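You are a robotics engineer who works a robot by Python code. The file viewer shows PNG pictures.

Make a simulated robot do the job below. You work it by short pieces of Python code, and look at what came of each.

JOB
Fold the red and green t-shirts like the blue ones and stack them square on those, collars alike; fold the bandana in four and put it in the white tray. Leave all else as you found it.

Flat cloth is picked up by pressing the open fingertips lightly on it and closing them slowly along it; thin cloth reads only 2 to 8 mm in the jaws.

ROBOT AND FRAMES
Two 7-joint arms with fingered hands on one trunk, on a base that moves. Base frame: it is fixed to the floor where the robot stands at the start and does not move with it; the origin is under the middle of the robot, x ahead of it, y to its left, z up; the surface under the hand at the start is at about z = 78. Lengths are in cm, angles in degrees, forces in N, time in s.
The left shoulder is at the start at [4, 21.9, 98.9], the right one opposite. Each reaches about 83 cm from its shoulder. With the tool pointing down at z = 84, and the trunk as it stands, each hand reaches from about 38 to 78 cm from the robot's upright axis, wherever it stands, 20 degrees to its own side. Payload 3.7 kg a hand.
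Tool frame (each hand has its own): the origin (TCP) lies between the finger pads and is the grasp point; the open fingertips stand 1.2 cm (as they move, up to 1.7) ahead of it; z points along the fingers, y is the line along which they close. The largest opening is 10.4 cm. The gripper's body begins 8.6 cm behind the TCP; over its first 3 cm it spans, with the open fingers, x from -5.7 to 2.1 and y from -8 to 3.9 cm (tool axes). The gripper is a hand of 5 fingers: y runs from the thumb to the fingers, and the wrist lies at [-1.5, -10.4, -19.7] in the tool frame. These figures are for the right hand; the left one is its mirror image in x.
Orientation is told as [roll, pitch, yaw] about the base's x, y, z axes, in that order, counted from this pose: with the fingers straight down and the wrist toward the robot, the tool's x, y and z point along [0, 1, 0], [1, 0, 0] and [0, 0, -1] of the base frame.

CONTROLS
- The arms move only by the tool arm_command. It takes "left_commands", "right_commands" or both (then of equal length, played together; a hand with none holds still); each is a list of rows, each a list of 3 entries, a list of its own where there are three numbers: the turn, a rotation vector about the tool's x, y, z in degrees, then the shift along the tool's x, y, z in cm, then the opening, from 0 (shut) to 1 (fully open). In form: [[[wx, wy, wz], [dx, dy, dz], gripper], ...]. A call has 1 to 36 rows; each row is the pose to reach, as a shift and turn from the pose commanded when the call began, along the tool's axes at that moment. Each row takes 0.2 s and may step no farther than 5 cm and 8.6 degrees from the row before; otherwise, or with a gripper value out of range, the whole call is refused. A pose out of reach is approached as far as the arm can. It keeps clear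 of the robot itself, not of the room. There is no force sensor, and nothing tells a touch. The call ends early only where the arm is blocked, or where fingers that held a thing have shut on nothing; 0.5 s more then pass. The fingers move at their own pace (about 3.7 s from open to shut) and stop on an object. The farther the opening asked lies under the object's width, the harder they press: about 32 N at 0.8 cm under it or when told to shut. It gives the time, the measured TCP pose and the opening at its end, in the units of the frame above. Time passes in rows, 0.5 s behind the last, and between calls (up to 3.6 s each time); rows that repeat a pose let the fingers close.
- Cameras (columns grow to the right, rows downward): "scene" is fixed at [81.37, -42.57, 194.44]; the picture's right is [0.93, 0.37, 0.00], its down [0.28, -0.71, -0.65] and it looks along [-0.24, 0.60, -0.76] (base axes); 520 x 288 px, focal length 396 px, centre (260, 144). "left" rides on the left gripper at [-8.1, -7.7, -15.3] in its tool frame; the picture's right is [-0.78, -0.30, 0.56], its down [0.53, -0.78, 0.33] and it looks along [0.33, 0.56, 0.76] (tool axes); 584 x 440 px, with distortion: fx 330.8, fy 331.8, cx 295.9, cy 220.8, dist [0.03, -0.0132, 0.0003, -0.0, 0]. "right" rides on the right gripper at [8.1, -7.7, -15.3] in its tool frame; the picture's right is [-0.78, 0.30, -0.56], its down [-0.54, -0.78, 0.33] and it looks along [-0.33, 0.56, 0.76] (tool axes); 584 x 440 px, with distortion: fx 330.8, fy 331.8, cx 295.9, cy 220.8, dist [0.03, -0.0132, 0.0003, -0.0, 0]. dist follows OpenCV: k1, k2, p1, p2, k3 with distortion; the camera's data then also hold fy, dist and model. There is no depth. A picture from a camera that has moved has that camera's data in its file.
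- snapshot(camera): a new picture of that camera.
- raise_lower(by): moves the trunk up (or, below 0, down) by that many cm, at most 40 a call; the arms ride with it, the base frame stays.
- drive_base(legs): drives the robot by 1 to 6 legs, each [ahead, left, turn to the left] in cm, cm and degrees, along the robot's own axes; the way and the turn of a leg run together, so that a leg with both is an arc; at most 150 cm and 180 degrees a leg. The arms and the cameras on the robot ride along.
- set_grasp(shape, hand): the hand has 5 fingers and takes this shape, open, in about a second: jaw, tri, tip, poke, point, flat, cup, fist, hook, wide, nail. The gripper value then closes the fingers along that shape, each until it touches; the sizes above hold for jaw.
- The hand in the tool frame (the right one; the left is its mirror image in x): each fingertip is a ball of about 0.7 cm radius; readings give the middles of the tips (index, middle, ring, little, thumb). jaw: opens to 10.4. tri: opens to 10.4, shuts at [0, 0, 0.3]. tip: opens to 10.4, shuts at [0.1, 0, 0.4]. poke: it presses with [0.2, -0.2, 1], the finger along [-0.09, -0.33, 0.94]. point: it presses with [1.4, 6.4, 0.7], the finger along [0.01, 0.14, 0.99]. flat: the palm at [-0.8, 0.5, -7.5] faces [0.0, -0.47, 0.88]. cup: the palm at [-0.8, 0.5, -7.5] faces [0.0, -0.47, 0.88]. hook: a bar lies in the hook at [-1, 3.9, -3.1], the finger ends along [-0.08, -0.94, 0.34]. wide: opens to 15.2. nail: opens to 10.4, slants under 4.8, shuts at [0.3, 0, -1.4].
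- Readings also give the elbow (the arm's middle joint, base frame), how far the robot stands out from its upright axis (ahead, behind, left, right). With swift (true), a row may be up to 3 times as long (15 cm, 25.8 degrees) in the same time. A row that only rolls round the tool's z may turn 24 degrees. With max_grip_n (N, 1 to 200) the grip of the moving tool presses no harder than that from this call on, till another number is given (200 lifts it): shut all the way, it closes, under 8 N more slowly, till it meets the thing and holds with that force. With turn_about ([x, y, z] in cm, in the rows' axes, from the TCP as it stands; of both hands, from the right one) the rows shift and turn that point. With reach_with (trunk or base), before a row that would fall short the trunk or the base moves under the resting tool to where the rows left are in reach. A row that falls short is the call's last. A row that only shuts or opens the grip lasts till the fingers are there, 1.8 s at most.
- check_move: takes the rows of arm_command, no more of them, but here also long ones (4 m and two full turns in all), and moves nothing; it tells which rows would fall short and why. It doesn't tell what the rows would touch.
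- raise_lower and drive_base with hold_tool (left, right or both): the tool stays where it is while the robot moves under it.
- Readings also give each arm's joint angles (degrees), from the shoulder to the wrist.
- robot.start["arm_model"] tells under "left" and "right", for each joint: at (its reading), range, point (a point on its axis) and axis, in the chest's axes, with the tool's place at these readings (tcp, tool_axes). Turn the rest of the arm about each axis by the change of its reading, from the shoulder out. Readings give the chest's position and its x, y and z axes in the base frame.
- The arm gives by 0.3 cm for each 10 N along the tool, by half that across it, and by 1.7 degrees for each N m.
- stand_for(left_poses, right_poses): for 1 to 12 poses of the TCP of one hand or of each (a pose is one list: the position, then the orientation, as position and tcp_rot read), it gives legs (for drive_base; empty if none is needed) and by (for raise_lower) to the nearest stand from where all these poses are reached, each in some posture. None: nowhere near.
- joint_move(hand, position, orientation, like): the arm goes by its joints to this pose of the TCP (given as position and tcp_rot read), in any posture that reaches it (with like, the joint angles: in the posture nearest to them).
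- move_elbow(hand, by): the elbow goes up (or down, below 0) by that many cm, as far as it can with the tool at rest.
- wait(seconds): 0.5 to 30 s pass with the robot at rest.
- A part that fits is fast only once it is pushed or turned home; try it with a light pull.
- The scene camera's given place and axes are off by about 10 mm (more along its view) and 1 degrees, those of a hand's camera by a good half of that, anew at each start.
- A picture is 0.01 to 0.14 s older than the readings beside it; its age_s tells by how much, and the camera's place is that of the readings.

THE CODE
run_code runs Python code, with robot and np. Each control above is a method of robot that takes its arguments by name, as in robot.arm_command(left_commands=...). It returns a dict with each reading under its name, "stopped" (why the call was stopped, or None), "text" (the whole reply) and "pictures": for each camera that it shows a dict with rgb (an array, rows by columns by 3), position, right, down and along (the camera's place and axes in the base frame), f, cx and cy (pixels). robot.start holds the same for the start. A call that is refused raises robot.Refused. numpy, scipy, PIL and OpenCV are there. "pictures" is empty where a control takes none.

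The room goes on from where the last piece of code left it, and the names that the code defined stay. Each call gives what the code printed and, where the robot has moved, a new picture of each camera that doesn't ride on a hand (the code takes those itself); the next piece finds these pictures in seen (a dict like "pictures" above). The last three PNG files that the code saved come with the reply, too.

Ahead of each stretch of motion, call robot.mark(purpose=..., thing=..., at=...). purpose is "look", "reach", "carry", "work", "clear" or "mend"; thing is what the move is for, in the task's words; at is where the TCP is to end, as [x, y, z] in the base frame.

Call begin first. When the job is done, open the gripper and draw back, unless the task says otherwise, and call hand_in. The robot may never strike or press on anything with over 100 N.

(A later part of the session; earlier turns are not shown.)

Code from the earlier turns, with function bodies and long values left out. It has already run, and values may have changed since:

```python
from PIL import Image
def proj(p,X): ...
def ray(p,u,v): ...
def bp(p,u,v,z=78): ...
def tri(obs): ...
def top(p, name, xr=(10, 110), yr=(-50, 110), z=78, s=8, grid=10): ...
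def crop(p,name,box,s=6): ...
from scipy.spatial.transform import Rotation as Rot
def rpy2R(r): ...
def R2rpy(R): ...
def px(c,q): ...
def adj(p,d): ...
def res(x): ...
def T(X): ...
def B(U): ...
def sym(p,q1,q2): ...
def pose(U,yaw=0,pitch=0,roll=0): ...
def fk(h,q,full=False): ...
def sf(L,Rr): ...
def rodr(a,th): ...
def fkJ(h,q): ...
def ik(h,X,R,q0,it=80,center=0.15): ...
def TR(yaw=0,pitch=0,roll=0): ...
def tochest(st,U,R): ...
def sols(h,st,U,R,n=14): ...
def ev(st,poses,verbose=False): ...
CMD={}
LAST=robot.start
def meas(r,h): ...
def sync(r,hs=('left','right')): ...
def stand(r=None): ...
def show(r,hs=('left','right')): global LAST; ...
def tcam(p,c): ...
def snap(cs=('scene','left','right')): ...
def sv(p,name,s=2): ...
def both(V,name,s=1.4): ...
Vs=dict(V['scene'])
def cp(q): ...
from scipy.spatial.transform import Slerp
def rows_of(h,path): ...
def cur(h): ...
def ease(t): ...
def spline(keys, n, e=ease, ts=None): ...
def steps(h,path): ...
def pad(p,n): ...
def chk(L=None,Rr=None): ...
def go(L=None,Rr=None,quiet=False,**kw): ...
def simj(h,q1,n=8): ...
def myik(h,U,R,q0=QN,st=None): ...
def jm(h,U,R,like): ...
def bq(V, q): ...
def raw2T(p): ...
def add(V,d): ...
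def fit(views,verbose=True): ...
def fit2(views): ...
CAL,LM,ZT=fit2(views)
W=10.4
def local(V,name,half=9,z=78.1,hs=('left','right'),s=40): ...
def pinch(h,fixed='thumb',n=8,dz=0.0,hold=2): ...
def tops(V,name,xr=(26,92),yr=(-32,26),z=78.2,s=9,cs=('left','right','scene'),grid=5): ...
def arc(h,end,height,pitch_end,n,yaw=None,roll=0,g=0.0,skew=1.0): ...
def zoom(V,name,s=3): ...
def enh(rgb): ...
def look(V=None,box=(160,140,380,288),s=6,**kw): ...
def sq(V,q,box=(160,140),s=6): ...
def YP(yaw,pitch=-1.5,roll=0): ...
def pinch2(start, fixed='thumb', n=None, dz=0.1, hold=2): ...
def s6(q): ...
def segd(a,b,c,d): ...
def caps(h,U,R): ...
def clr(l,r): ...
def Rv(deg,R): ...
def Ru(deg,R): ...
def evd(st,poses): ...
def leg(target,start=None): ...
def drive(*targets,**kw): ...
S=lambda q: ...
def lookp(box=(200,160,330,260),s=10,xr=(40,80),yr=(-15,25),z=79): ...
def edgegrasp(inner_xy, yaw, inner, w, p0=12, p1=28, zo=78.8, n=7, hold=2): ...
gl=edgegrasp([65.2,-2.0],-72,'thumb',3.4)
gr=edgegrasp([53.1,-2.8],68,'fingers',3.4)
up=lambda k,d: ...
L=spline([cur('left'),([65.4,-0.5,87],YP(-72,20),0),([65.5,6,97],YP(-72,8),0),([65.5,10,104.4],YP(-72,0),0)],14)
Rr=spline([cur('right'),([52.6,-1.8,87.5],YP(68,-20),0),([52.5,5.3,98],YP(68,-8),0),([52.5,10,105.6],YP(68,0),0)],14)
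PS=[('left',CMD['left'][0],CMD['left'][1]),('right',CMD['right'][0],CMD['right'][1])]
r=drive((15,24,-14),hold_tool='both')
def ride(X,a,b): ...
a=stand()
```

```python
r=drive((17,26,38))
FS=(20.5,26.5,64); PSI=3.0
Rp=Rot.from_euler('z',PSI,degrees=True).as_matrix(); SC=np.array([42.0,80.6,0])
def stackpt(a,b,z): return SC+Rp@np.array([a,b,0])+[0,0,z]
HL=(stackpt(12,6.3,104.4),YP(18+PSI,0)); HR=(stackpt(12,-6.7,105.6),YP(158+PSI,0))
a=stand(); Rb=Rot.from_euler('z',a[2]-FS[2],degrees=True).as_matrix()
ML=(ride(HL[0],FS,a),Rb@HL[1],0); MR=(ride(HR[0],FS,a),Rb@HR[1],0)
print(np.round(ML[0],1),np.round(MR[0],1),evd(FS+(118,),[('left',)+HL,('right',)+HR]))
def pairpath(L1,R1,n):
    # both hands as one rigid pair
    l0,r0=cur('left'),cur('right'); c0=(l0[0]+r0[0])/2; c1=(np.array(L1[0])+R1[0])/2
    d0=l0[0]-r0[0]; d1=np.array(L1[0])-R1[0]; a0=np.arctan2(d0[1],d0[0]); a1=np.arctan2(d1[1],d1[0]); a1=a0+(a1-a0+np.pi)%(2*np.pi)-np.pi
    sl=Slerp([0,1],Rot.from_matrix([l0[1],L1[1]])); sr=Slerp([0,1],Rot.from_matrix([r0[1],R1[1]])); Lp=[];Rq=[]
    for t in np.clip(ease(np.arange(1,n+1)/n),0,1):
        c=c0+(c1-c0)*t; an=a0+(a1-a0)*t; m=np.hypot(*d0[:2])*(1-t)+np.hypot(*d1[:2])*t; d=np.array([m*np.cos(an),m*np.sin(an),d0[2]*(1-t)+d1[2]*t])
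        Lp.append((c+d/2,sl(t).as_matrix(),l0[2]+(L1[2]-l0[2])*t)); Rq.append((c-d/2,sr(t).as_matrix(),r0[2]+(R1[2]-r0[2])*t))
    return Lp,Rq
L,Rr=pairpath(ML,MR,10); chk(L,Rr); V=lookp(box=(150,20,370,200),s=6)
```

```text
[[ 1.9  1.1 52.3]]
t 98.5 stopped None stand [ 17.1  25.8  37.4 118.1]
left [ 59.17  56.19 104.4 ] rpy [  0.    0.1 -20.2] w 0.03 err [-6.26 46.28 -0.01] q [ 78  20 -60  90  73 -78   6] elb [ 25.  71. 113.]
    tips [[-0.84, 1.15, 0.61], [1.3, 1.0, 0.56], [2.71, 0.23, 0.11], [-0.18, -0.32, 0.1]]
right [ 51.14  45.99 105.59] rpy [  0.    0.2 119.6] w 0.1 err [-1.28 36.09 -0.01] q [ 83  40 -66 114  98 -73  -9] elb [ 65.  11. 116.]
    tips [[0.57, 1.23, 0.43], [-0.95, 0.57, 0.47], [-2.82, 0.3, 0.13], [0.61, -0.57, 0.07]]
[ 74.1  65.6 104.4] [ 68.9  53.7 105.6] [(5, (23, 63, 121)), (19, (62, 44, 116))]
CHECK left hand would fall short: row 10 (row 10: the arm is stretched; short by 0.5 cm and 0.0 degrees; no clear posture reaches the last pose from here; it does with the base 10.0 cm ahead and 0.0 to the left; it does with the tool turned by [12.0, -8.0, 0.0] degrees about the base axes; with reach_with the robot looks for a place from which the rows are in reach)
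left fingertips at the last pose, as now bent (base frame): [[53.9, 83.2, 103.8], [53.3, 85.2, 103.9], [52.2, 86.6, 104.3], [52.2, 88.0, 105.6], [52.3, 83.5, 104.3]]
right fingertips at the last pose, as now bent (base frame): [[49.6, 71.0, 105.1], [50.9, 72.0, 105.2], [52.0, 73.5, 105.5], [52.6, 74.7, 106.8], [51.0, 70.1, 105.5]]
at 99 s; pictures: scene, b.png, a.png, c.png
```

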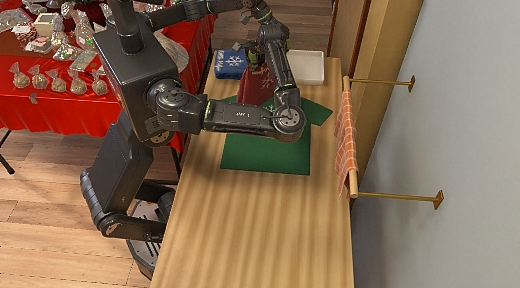

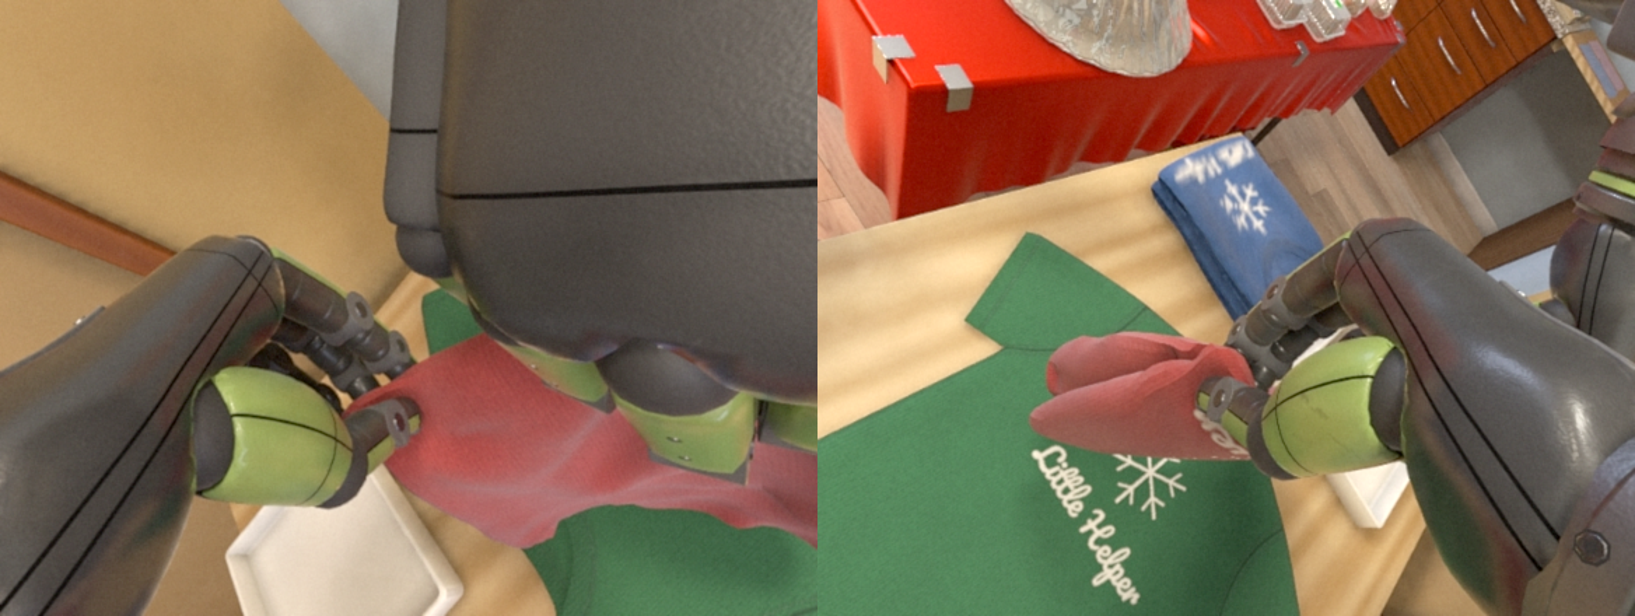

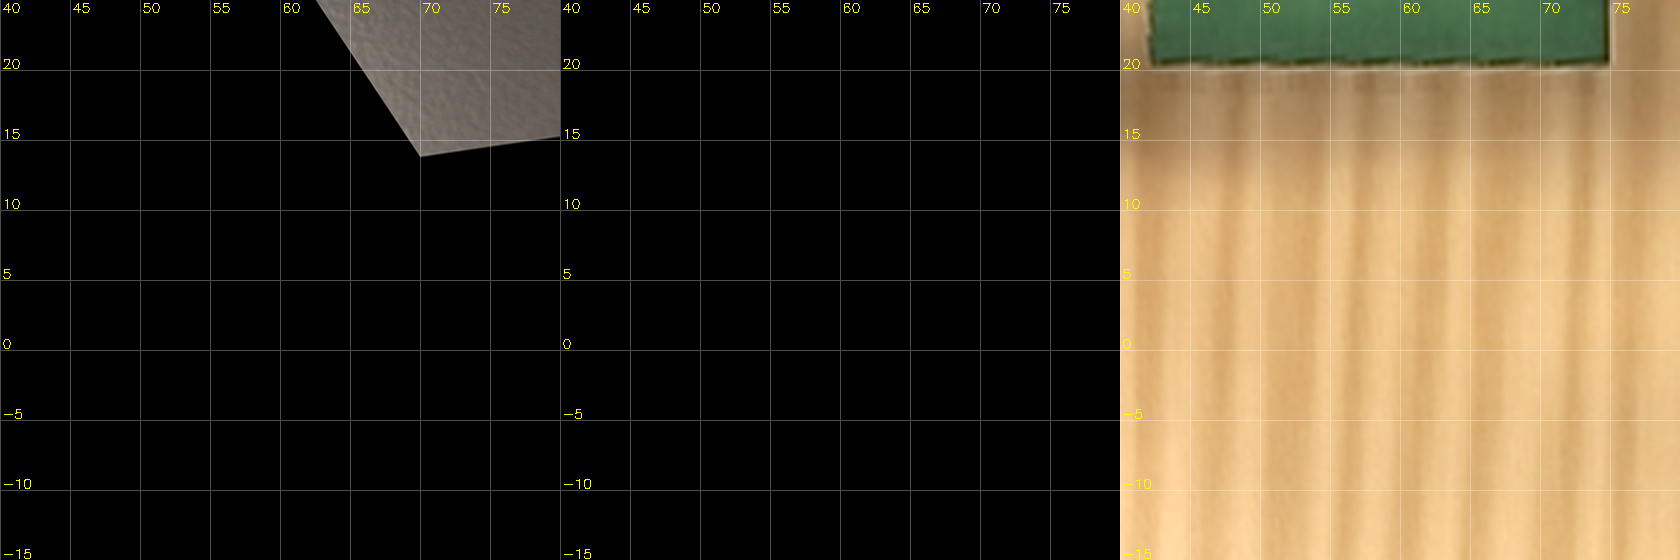

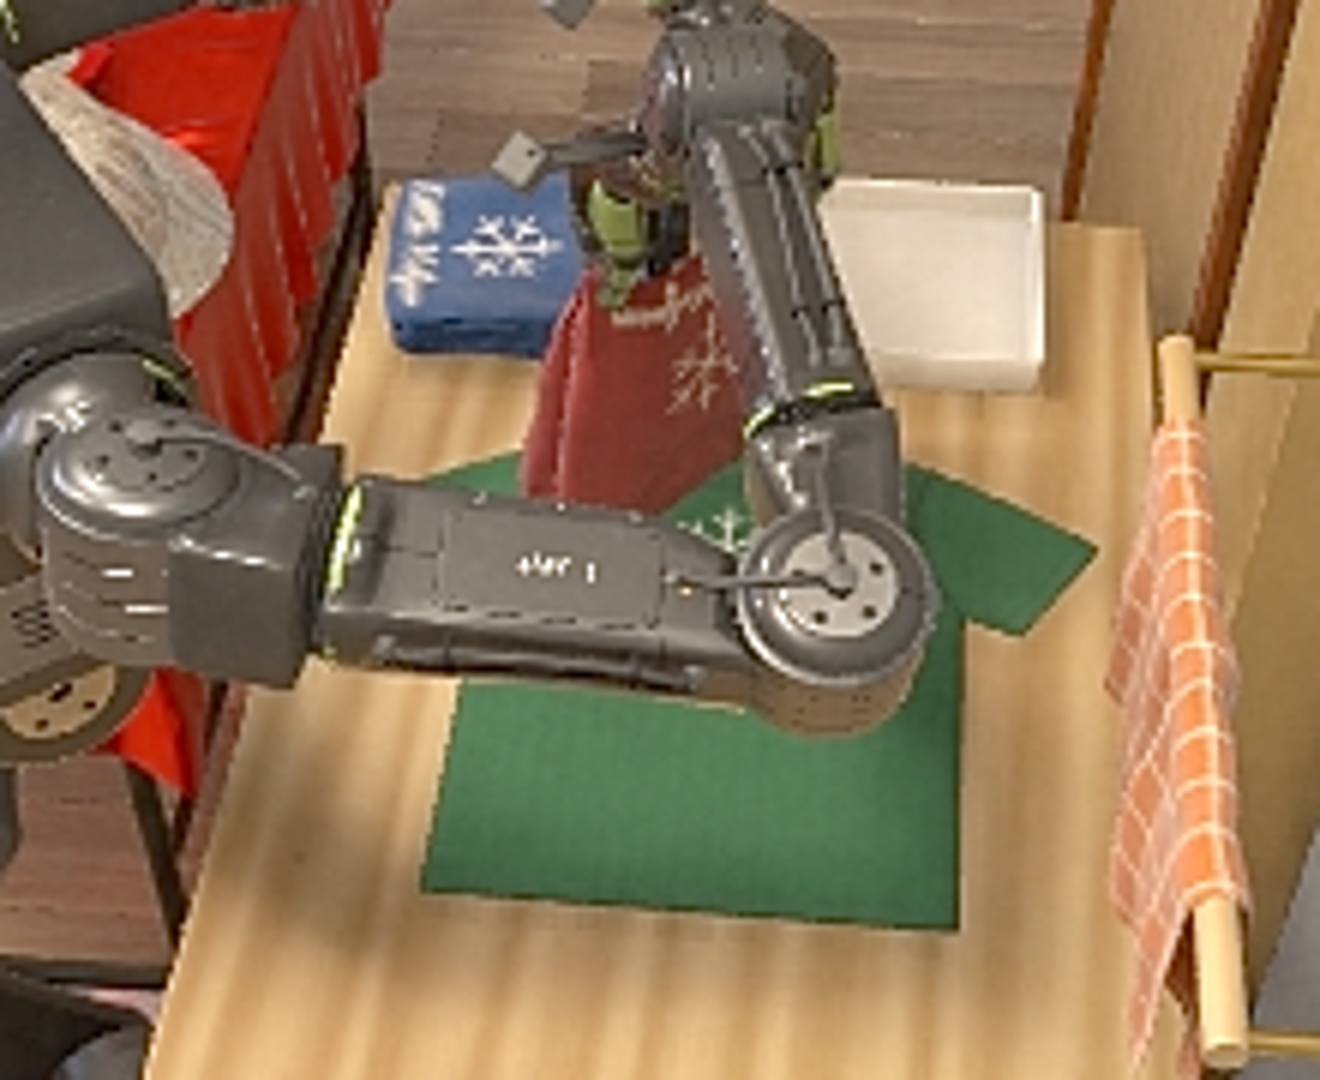

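```python
sc0=tcam(Vs['raw'],'scene')
for n,ob in {'redtab corner':[bq(V,(905,87)),(sc0,)+s6((1025,637))],'tape':[bq(V,(1297,50)),(sc0,)+s6((1200,90))],'flake':[bq(V,(1246,207)),(sc0,)+cp((470,375))],'flake low':[bq(V,(1231,181)),(sc0,)+cp((322,377))],'sleeve':[bq(V,(1029,232)),(sc0,)+px('scene',(633,310))]}.items():
    X,e=tri(ob); print(n,np.round(X,1),e)
a=top(V['right'],None,xr=(25,60),yr=(65,100),z=81.7,s=20,grid=5);b=top(dict(sc0,rgb=Vs['rgb']),None,xr=(25,60),yr=(65,100),z=81.7,s=20,grid=5); Image.fromarray(np.hstack([a,b])).save('a.png')
PS=[('left',stackpt(12,6.3,102),Ru(-8,YP(21,0))),('left',stackpt(-7,6.3,85),Ru(-25,YP(21,0))),('right',stackpt(12,-6.7,103),Ru(-8,YP(161,0))),('right',stackpt(-8.4,-6.7,85),Ru(-25,YP(161,0)))]
for st in [(20.5,26.5,64,118),(22,27,62,118),(23,27,64,118),(23,25,62,118),(24,26,66,118)]: print(st,evd(st,PS))
```

```text
redtab corner [16.2 50.8 79.1] [array([-0.1,  1.7]), array([-0.3, -0.4])]
tape [ 13.7 121.3  76.5] [array([ 6.4, -1.1]), array([-1.5,  2.8])]
flake [40.8 69.9 89.3] [array([0.8, 2.6]), array([-0.8, -0.3])]
flake low [36.  74.6 85.1] [array([-0.1,  0.5]), array([-0.1, -0.1])]
sleeve [32.8 53.2 79.9] [array([0.7, 2.7]), array([-0.7, -0.4])]
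(20.5, 26.5, 64, 118) [(22, (18, 67, 114)), (52, (-2, 62, 96)), (23, (62, 44, 115)), (22, (53, 48, 107))]
(22, 27, 62, 118) [(31, (16, 69, 113)), (56, (-2, 62, 96)), (24, (63, 44, 115)), (18, (53, 48, 107))]
(23, 27, 64, 118) [(30, (16, 69, 113)), (55, (-2, 62, 96)), (25, (65, 44, 115)), (19, (54, 49, 107))]
(23, 25, 62, 118) [(30, (18, 67, 113)), (55, (0, 60, 96)), (23, (62, 44, 116)), (13, (51, 47, 107))]
(24, 26, 66, 118) [(26, (18, 67, 113)), (52, (0, 60, 96)), (25, (66, 44, 115)), (19, (54, 49, 107))]
at 99 s; pictures: a.png
```

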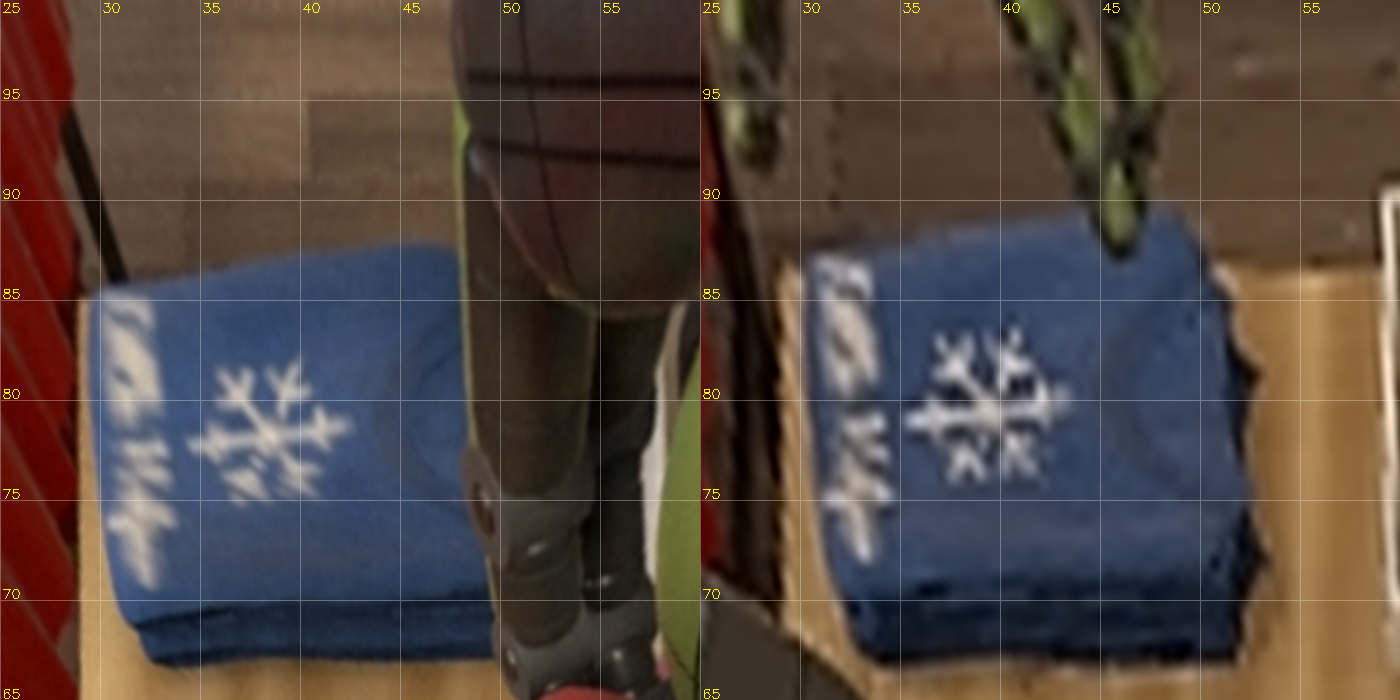

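```python
for n,q in {'g_snt':(1029,232),'g_snb':(964,318),'g_an':(1003,347)}.items(): print(n,LM[n],np.round(bp(*bq(V,q),78.1),1))
print('table corner',np.round(bp(*bq(V,(1240,131)),78),1),'edge',np.round(bp(*bq(V,(830,238)),78),1))
print('g_sft',LM['g_sft'],np.round(bp(*bq(V,(432,290)),78.1),1),'tray rim',[np.round(bp(*bq(V,q),81)[:2],1) for q in [(466,590),(224,553)]])
print('stack base',[np.round(bp(*bq(V,q),78.3)[:2],1) for q in [(1152,192),(1235,318)]], [np.round(bp(sc0,*cp(q),78.3)[:2],1) for q in [(200,650),(860,688)]])
for z in (81,81.7,82.4,83): print(z,np.round(bp(*bq(V,(1246,207)),z)[:2],1),np.round(bp(sc0,*cp((470,375)),z)[:2],1))
print(V['right']['position'],LAST['chest axes'],LAST['robot x, y, heading'])
```

```text
g_snt [32.6, 55.0] [31.8 54.1 78.1]
g_snb [38.3, 45.9] [37.2 45.2 78.1]
g_an [41.7, 47.2] [40.8 46.6 78.1]
table corner [27.  89.7 78. ] edge [27.4 40.2 78. ]
g_sft [84.3, 55.0] [83.3 53.8 78.1] tray rim [array([58.6, 69.6]), array([80.2, 91.9])]
stack base [array([31.7, 69.5]), array([49.5, 70.3])] [array([32.7, 70.7]), array([51.4, 70.8])]
81 [38.4 79.1] [39.2 80.2]
81.7 [38.5 78.3] [39.4 79.4]
82.4 [38.7 77.6] [39.5 78.5]
83 [38.9 76.9] [39.7 77.7]
[ 48.17276931  35.20852957 121.13684876] [[0.5906, 0.8069, -0.0029], [-0.8069, 0.5906, 0.0007], [0.0023, 0.0019, 1.0]] [8.81, 29.12, 53.7]
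at 99 s; pictures: none, as the robot has not moved
```

```python
FS=(24,25.5,62); SC=np.array([40.8,78.9,0]); PSI=3.5; Rp=Rot.from_euler('z',PSI,degrees=True).as_matrix()
HL=(stackpt(12,6.3,104.4),YP(18+PSI,0)); HR=(stackpt(12,-6.7,105.6),YP(158+PSI,0))
a=stand(); Rb=Rot.from_euler('z',a[2]-FS[2],degrees=True).as_matrix()
ML=(ride(HL[0],FS,a),Rb@HL[1],0); MR=(ride(HR[0],FS,a),Rb@HR[1],0)
print(np.round(ML[0],1),np.round(MR[0],1),evd(FS+(118,),[('left',)+HL,('right',)+HR]))
L,Rr=pairpath(ML,MR,8); chk(L,Rr)
r=go(L,Rr)
a=stand()
for t in (0.5,1):
    b=np.array(a[:3])+(np.array(FS)-a[:3])*t
    print(np.round(b),[np.round(ride(X,a,b)).tolist() for X in (CMD['left'][0],CMD['right'][0],T(r['left_elbow']),T(r['right_elbow']))])
V=snap(); both(V,'b.png'); V6=V
```

```text
[ 68.1  69.  104.4] [ 63.4  56.8 105.6] [(33, (17, 68, 116)), (23, (65, 43, 115))]
CHECK every row is in reach
left fingertips at the last pose, as now bent (base frame): [[47.2, 84.9, 103.8], [46.5, 86.9, 103.9], [45.4, 88.1, 104.3], [45.3, 89.5, 105.6], [45.6, 85.1, 104.3]]
right fingertips at the last pose, as now bent (base frame): [[43.5, 72.5, 105.1], [44.7, 73.5, 105.2], [45.7, 75.0, 105.5], [46.3, 76.3, 106.8], [44.9, 71.6, 105.5]]
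t 104.9 stopped None stand [ 17.2  26.   37.4 118.1]
left [ 67.89  69.17 104.38] rpy [ 0.2 -0.3 -3. ] w 0.03 err [-0.17  0.21 -0.02] q [ 84  10 -59  51  69 -71  -6] elb [ 29.  68. 116.]
    tips [[-0.84, 1.15, 0.61], [1.31, 1.08, 0.49], [2.71, 0.23, 0.11], [-0.09, -0.26, 0.13]]
right [ 63.22  56.98 105.54] rpy [  0.1   0.3 136.9] w 0.03 err [-0.17  0.15 -0.06] q [ 87  16 -65  56 105 -89 -58] elb [ 62.  24. 117.]
    tips [[0.49, 1.22, 0.54], [-0.95, 0.57, 0.47], [-2.82, 0.2, 0.09], [0.66, -0.41, 0.1]]
[21. 26. 50.] [[61.0, 79.0, 104.0], [59.0, 66.0, 106.0], [23.0, 69.0, 116.0], [65.0, 34.0, 117.0]]
[24. 26. 62.] [[52.0, 86.0, 104.0], [53.0, 73.0, 106.0], [17.0, 69.0, 116.0], [66.0, 43.0, 117.0]]
at 105 s; pictures: scene, b.png
```

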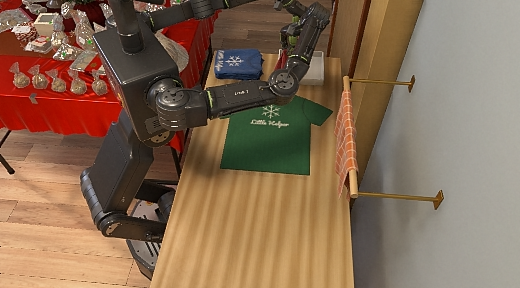

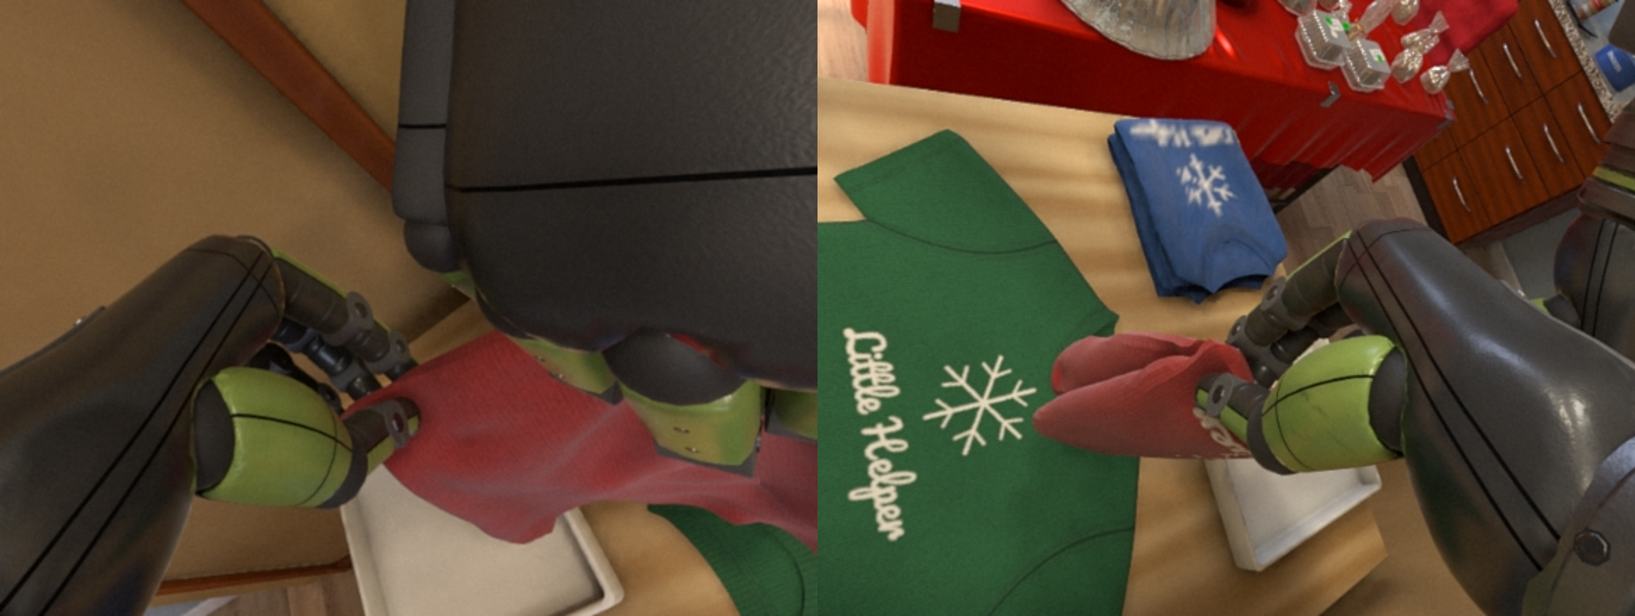

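```python
r=drive(FS); V=snap(); both(V,'b.png'); V7=V
a=top(V['right'],None,xr=(25,60),yr=(62,97),z=81.8,s=20,grid=5);b=top(V6['right'],None,xr=(25,60),yr=(62,97),z=81.8,s=20,grid=5); Image.fromarray(np.hstack([a,b])).save('a.png')
crop(V['scene'],'c.png',(100,0,340,130),6)
```

```text
[[ 4.8 -5.7 24.6]]
t 114.4 stopped stopped in leg 1: the robot was blocked (the scanner: something stands in the base's way); the commanded pose is now the measured one stand [ 23.6  26.   59.5 118. ]
left [ 54.53  85.   104.34] rpy [ 0.2 -0.3 18.9] w 0.03 err [-13.53  16.03  -0.06] q [ 84  10 -59  51  69 -71  -6] elb [ 19.  69. 116.]
    tips [[-0.84, 1.15, 0.61], [1.31, 1.08, 0.49], [2.71, 0.23, 0.11], [0.0, -0.36, 0.05]]
right [ 54.75  71.97 105.58] rpy [  0.   -0.1 158.9] w 0.03 err [-8.64 15.13 -0.02] q [ 86  16 -65  56 105 -89 -58] elb [ 66.  41. 117.]
    tips [[0.49, 1.22, 0.54], [-1.05, 0.44, 0.39], [-2.82, 0.2, 0.09], [0.77, -0.4, 0.05]]
at 114 s; pictures: scene, b.png, a.png, c.png
```

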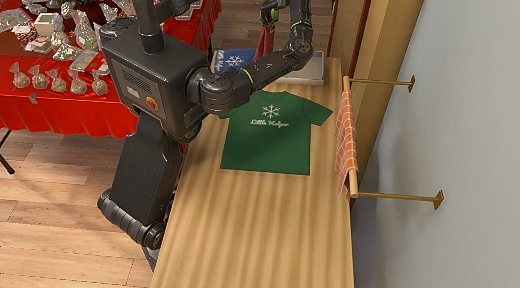

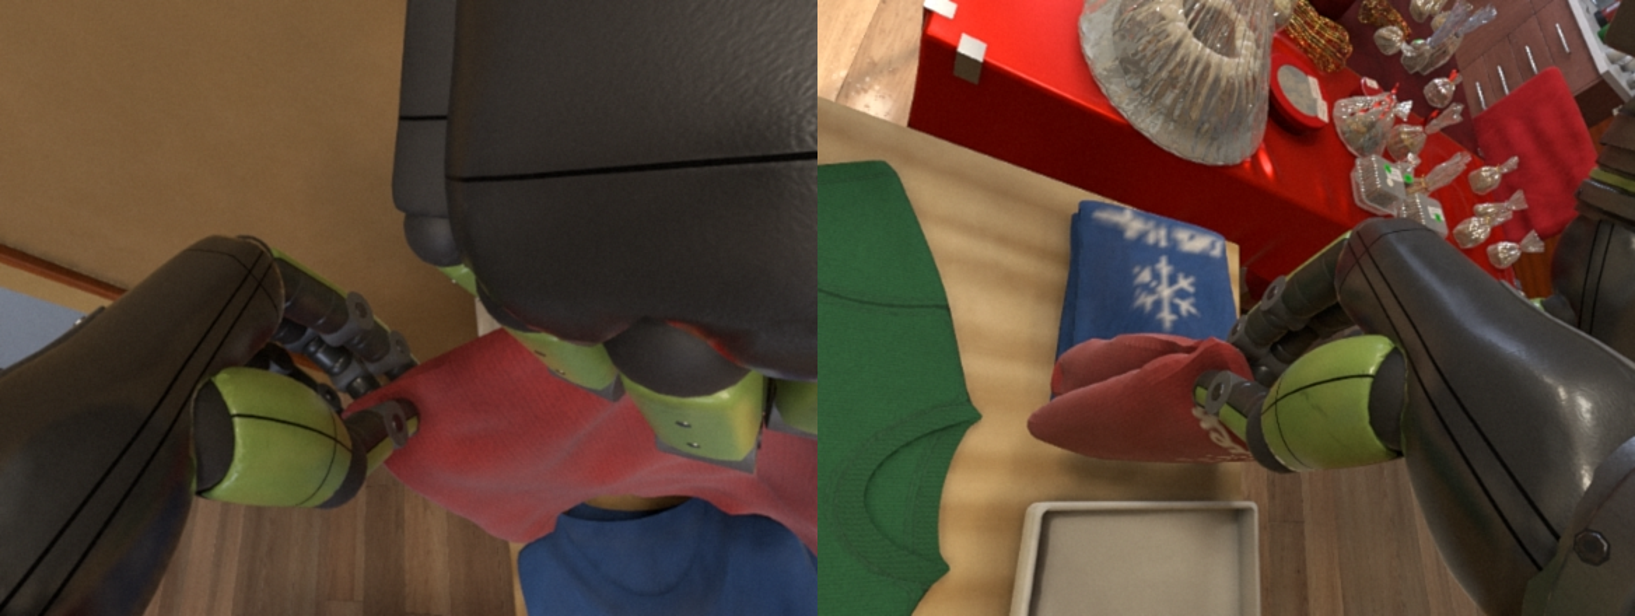

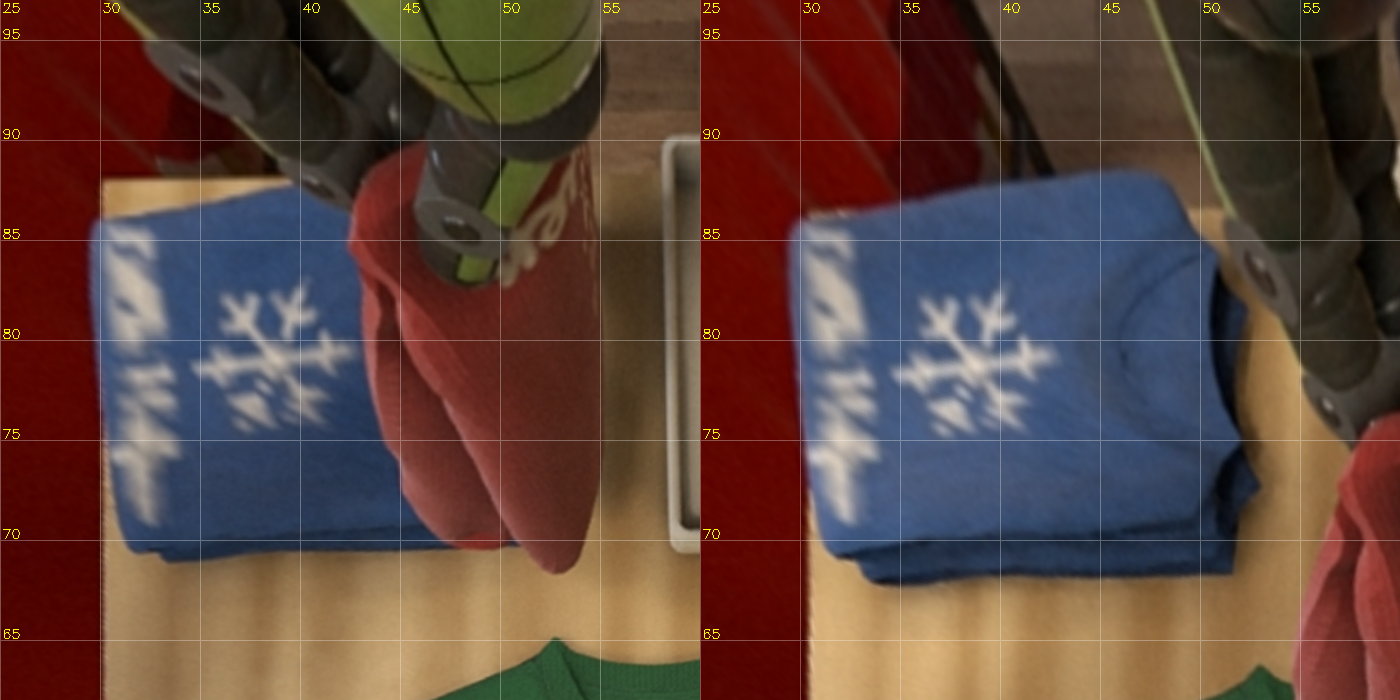

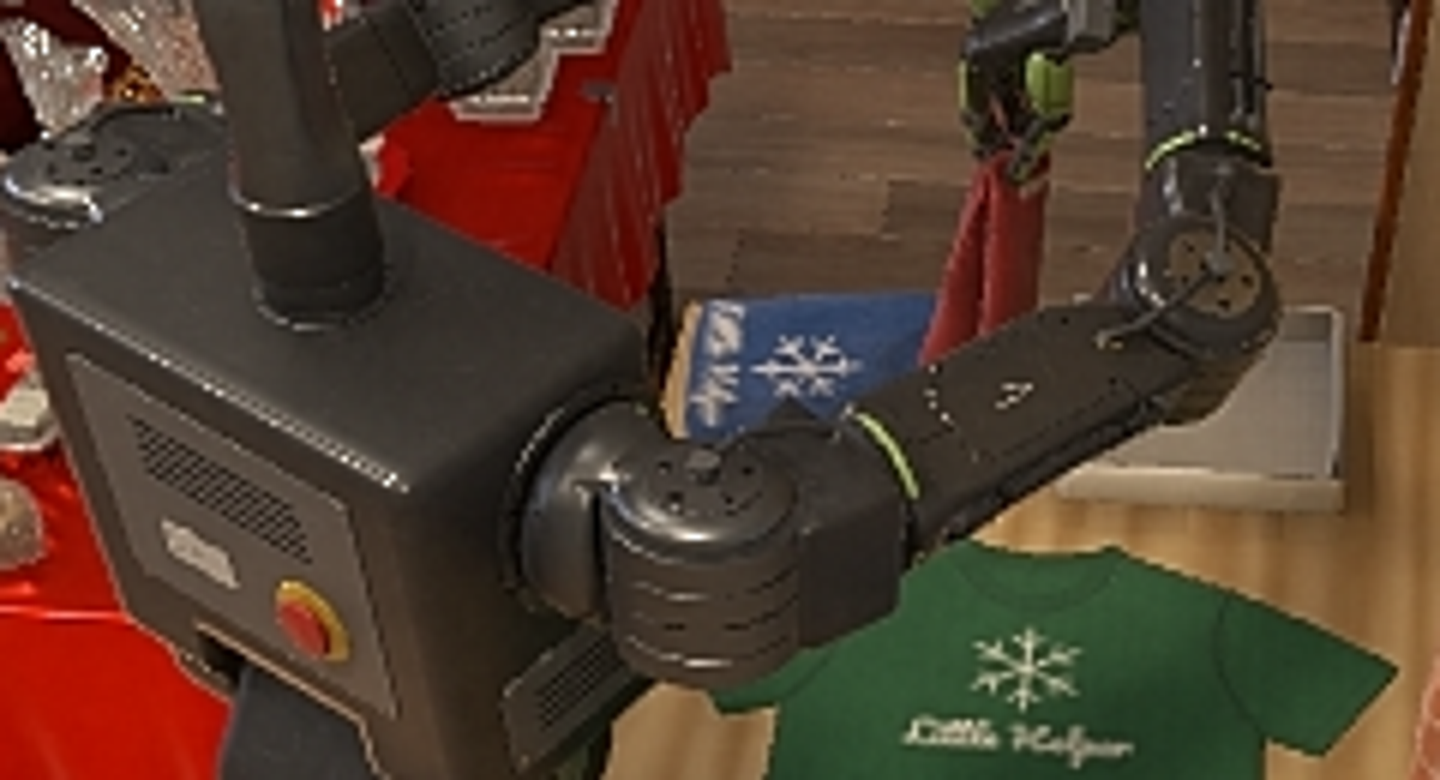

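```python
for n,ob in {'tape near':[bq(V,(968,52)),bq(V6,(945,3))],'tape near s':[bq(V,(968,52)),(sc0,)+s6((1035,595))],'cake hole':[bq(V,(1213,28)),(sc0,)+s6((905,282))]}.items():
    X,e=tri(ob); print(n,np.round(X,1),e)
print([np.round(bp(*bq(V,q),78)[:2],1).tolist() for q in [(1078,30),(1130,130),(1230,165),(1270,110)]])
for z in (95,100,105,110,115): print(z,[np.round(bp(sc0,*s6(q),z)[:2],1).tolist() for q in [(810,135),(680,0),(870,0)]])
SC=np.array([41.0,79.2,0])
def lay(ln_l,ln_r):
    ks=[(12.3,101,0.1),(10.2,98.8,0.2),(2.0,93.0,0.55),(-4.2,87.3,0.85),(-7.0,84.2,1)]
    L=[cur('left')]+[(stackpt(a+0.7*t,6.1,z-0.6*(1-t)),Ru(ln_l*t,YP(18+PSI+6*t,0)),0) for a,z,t in ks]
    Rr=[cur('right')]+[(stackpt(a-0.7*t,-6.9,z+0.6*(1-t)),Ru(ln_r*t,YP(158+PSI-12*t,0)),0) for a,z,t in ks]
    return spline(L,20),spline(Rr,20)
L,Rr=lay(-12,-18); print(min(clr(a,b) for a,b in zip(L,Rr))); chk(L,Rr)
print(evd(stand(),[('left',)+L[i][:2] for i in (5,10,14,19)]),evd(stand(),[('right',)+Rr[i][:2] for i in (5,10,14,19)]))
print([np.round(L[i][0]+L[i][1]@[1.5,-10.4,-19.7]).tolist() for i in (5,10,14,19)])
```

```text
tape near [14.2 56.8 76.2] [array([-0. ,  0.6]), array([-0.1, -0.6])]
tape near s [15.2 56.9 77.2] [array([-0.4,  0.4]), array([-0.1, -0.1])]
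cake hole [ 0.4 82.1 84.8] [array([ 1. , -0.8]), array([0.2, 0.5])]
[[4.9, 66.7], [16.6, 74.6], [14.9, 89.1], [0.3, 96.5]]
95 [[-5.9, 86.0], [-22.1, 103.8], [-6.9, 105.2]]
100 [[-2.3, 78.5], [-17.7, 95.4], [-3.2, 96.7]]
105 [[1.3, 71.0], [-13.3, 87.0], [0.4, 88.2]]
110 [[4.9, 63.5], [-8.9, 78.6], [4.0, 79.7]]
115 [[8.5, 55.9], [-4.5, 70.2], [7.7, 71.3]]
0.5450353798144061
CHECK every row is in reach
left fingertips at the last pose, as now bent (base frame): [[10.7, 91.4, 84.0], [9.2, 92.9, 83.9], [7.5, 93.3, 83.9], [6.4, 94.4, 85.1], [9.0, 90.9, 84.1]]
right fingertips at the last pose, as now bent (base frame): [[11.1, 78.4, 83.3], [12.2, 79.6, 83.9], [12.7, 81.2, 84.5], [12.5, 82.5, 85.9], [12.5, 77.6, 84.1]]
[(42, (14, 70, 111)), (55, (5, 69, 106)), (55, (0, 67, 102)), (54, (-3, 64, 100))] [(30, (64, 42, 112)), (31, (62, 43, 110)), (25, (59, 44, 107)), (18, (55, 45, 105))]
[[40.0, 83.0, 118.0], [31.0, 82.0, 111.0], [25.0, 82.0, 106.0], [21.0, 81.0, 101.0]]
at 114 s; pictures: scene
```

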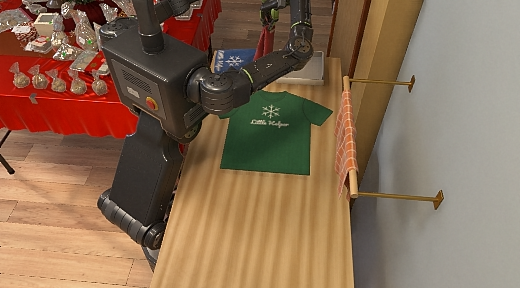

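```python
def lay(ln_l,ln_r):
    ks=[(12.3,101,0.1),(10.2,98.8,0.2),(2.0,93.0,0.55),(-4.2,87.3,0.85),(-7.0,84.2,1)]
    L=[cur('left')]+[(stackpt(a+0.7*t,6.2,z-0.6*(1-t)),Ru(ln_l*t,YP(18+PSI,0)),0) for a,z,t in ks]
    Rr=[cur('right')]+[(stackpt(a-0.7*t,-7.0,z+0.6*(1-t)),Ru(ln_r*t,YP(158+PSI-4*t,0)),0) for a,z,t in ks]
    return spline(L,20),spline(Rr,20)
L,Rr=lay(-14,-16); print(min(clr(a,b) for a,b in zip(L,Rr))); chk(L,Rr)
robot.mark(purpose='carry',thing='folded red t-shirt onto the blue stack',at=list(B(L[-1][0])))
r=go(L[:11],Rr[:11])
def looks(z=82.5):
    V=snap(); Ve={c:dict(V[c],rgb=enh(V[c]['rgb'])) for c in V}
    both(Ve,'b.png'); tops(Ve,'a.png',xr=(24,60),yr=(62,98),z=z,s=15); crop(Ve['scene'],'c.png',(170,0,310,105),9); return V
V=looks()
```

```text
1.9708630866003753
CHECK every row is in reach
left fingertips at the last pose, as now bent (base frame): [[10.7, 91.4, 84.0], [9.3, 93.0, 83.9], [7.7, 93.6, 84.0], [6.7, 94.7, 85.1], [9.0, 91.0, 84.1]]
right fingertips at the last pose, as now bent (base frame): [[11.2, 78.1, 83.3], [12.0, 79.5, 83.8], [12.4, 81.2, 84.4], [12.0, 82.5, 85.7], [12.7, 77.5, 84.1]]
t 117.1 stopped None stand [ 23.4  26.   59.5 118.1]
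left [43.25 85.54 93.07] rpy [-2.4 -7.1 21.4] w 0.03 err [-0.13 -0.02  0.04] q [ 62  35 -56  80  68 -58  -2] elb [  5.  70. 107.]
    tips [[-0.84, 1.15, 0.61], [1.31, 1.08, 0.49], [2.71, 0.23, 0.11], [0.0, -0.36, 0.05]]
right [43.19 72.45 93.48] rpy [ -3.1   8.  159.2] w 0.03 err [-0.13  0.12 -0.01] q [ 77   9 -75  70  91 -74 -44] elb [ 62.  43. 112.]
    tips [[0.49, 1.22, 0.54], [-1.05, 0.44, 0.39], [-2.82, 0.2, 0.09], [0.77, -0.4, 0.05]]
at 117 s; pictures: scene, b.png, a.png, c.png
```

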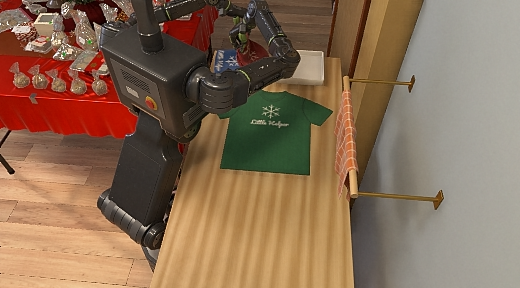

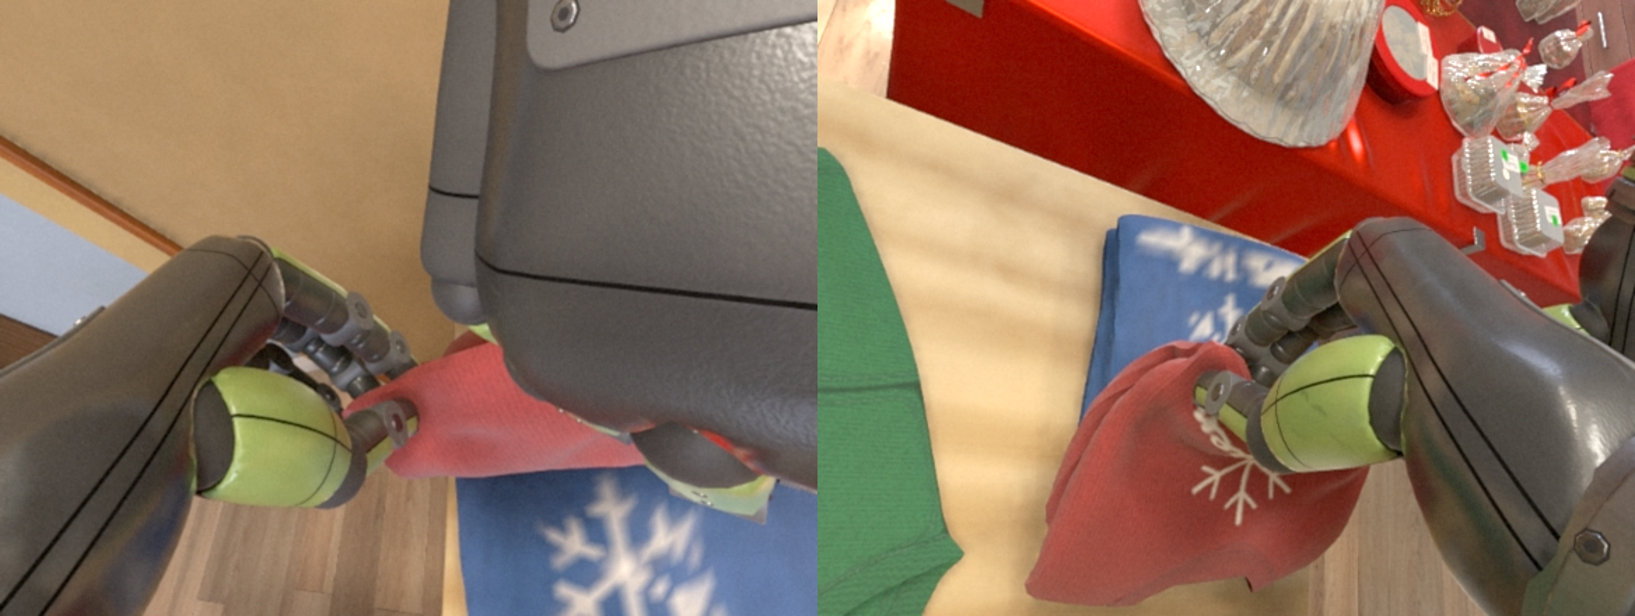

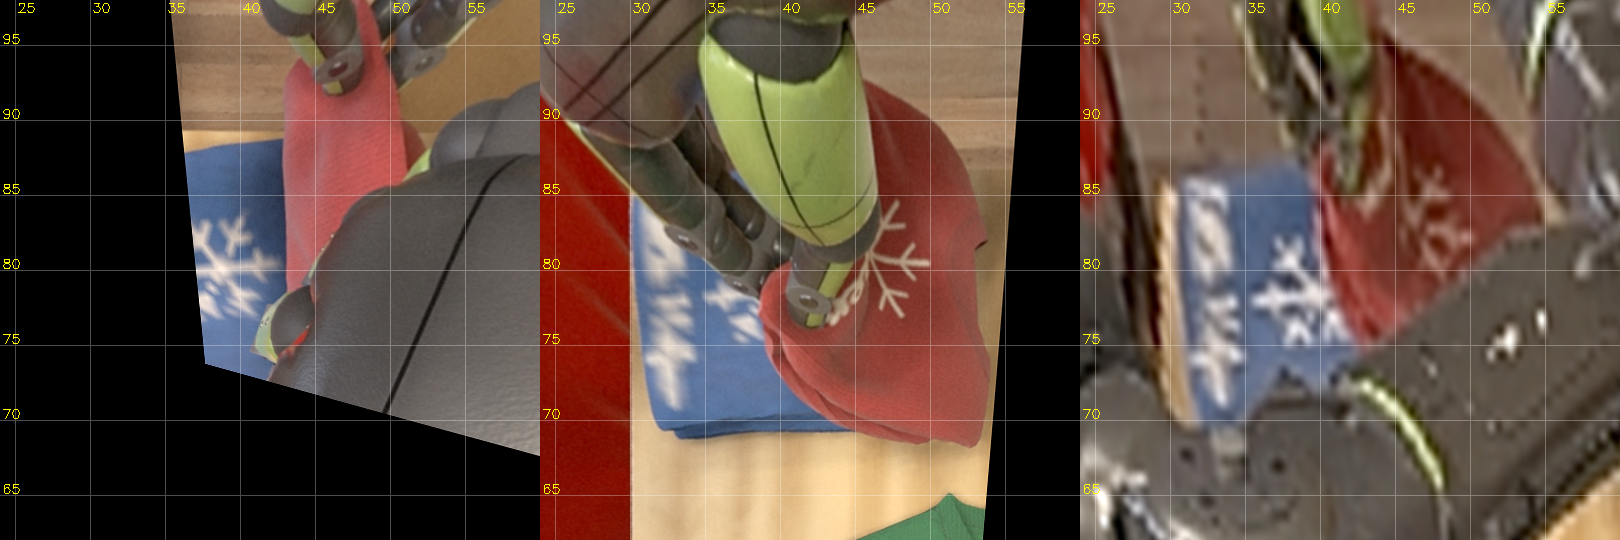

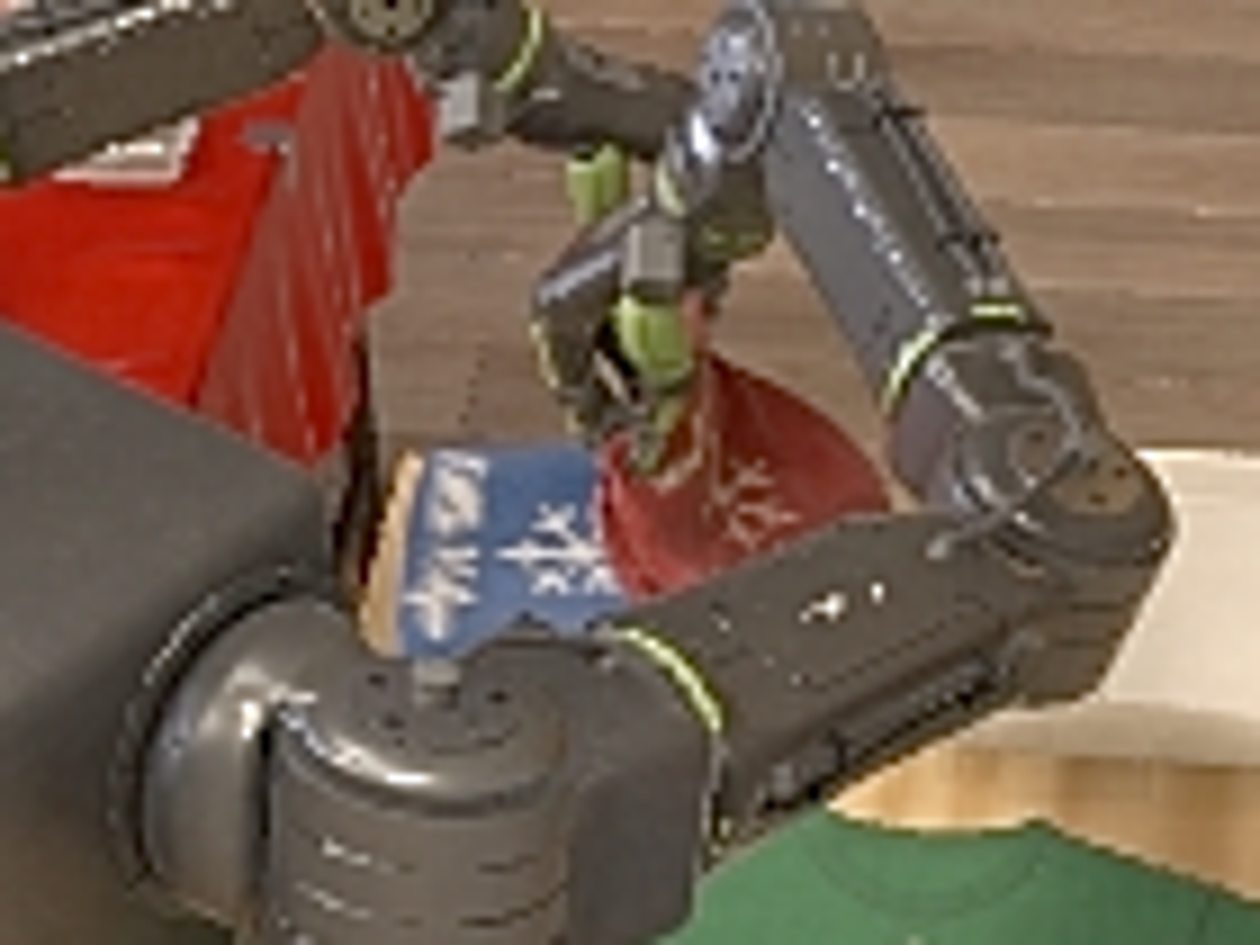

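```python
r=robot.move_elbow(hand='left',by=-9); show(r,['left'])
ks=[(-2,90.0,0.7),(-5.5,86.8,0.88),(-7.6,84.4,1)]
L=spline([cur('left')]+[(stackpt(a+0.7*t,6.6,z-0.6*(1-t)),Ru(-14*t,YP(18+PSI,0)),0) for a,z,t in ks],9)
Rr=spline([cur('right')]+[(stackpt(a-0.7*t,-6.6,z+0.6*(1-t)),Ru(-16*t,YP(158+PSI-4*t,0)),0) for a,z,t in ks],9)
chk(L,Rr)
r=go(L,Rr); V=looks(83)
```

```text
t 120.3 stopped None stand [ 23.5  26.   59.5 118. ]
left [43.32 85.51 92.99] rpy [-2.6 -6.9 21.3] w 0.03 err [-0.06 -0.05 -0.04] q [ 45  12 -14  80  41 -82 -20] elb [13. 64. 98.]
    tips [[-0.84, 1.15, 0.61], [1.31, 1.08, 0.49], [2.71, 0.23, 0.11], [0.0, -0.36, 0.05]]
CHECK every row is in reach
left fingertips at the last pose, as now bent (base frame): [[10.0, 91.5, 84.2], [8.6, 93.1, 84.1], [7.0, 93.8, 84.2], [6.0, 94.9, 85.3], [8.3, 91.2, 84.3]]
right fingertips at the last pose, as now bent (base frame): [[10.5, 78.2, 83.5], [11.3, 79.6, 84.0], [11.7, 81.3, 84.6], [11.3, 82.7, 85.9], [12.0, 77.7, 84.3]]
t 122.5 stopped None stand [ 23.4  25.9  59.5 118. ]
left [33.58 85.35 84.53] rpy [ -5.1 -13.1  22.1] w 0.03 err [-0.13 -0.02  0.13] q [ 26  20  -2  86  53 -73 -34] elb [ 5. 58. 92.]
    tips [[-0.84, 1.15, 0.61], [1.31, 1.08, 0.49], [2.71, 0.23, 0.11], [0.0, -0.36, 0.05]]
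right [32.97 72.16 84.46] rpy [ -6.2  14.7 156.6] w 0.03 err [-0.15  0.06  0.06] q [ 72  -5 -87  67  76 -65 -29] elb [ 55.  46. 108.]
    tips [[0.49, 1.22, 0.54], [-1.01, 0.51, 0.24], [-2.82, 0.2, 0.09], [0.77, -0.4, 0.05]]
at 123 s; pictures: scene, b.png, a.png, c.png
```

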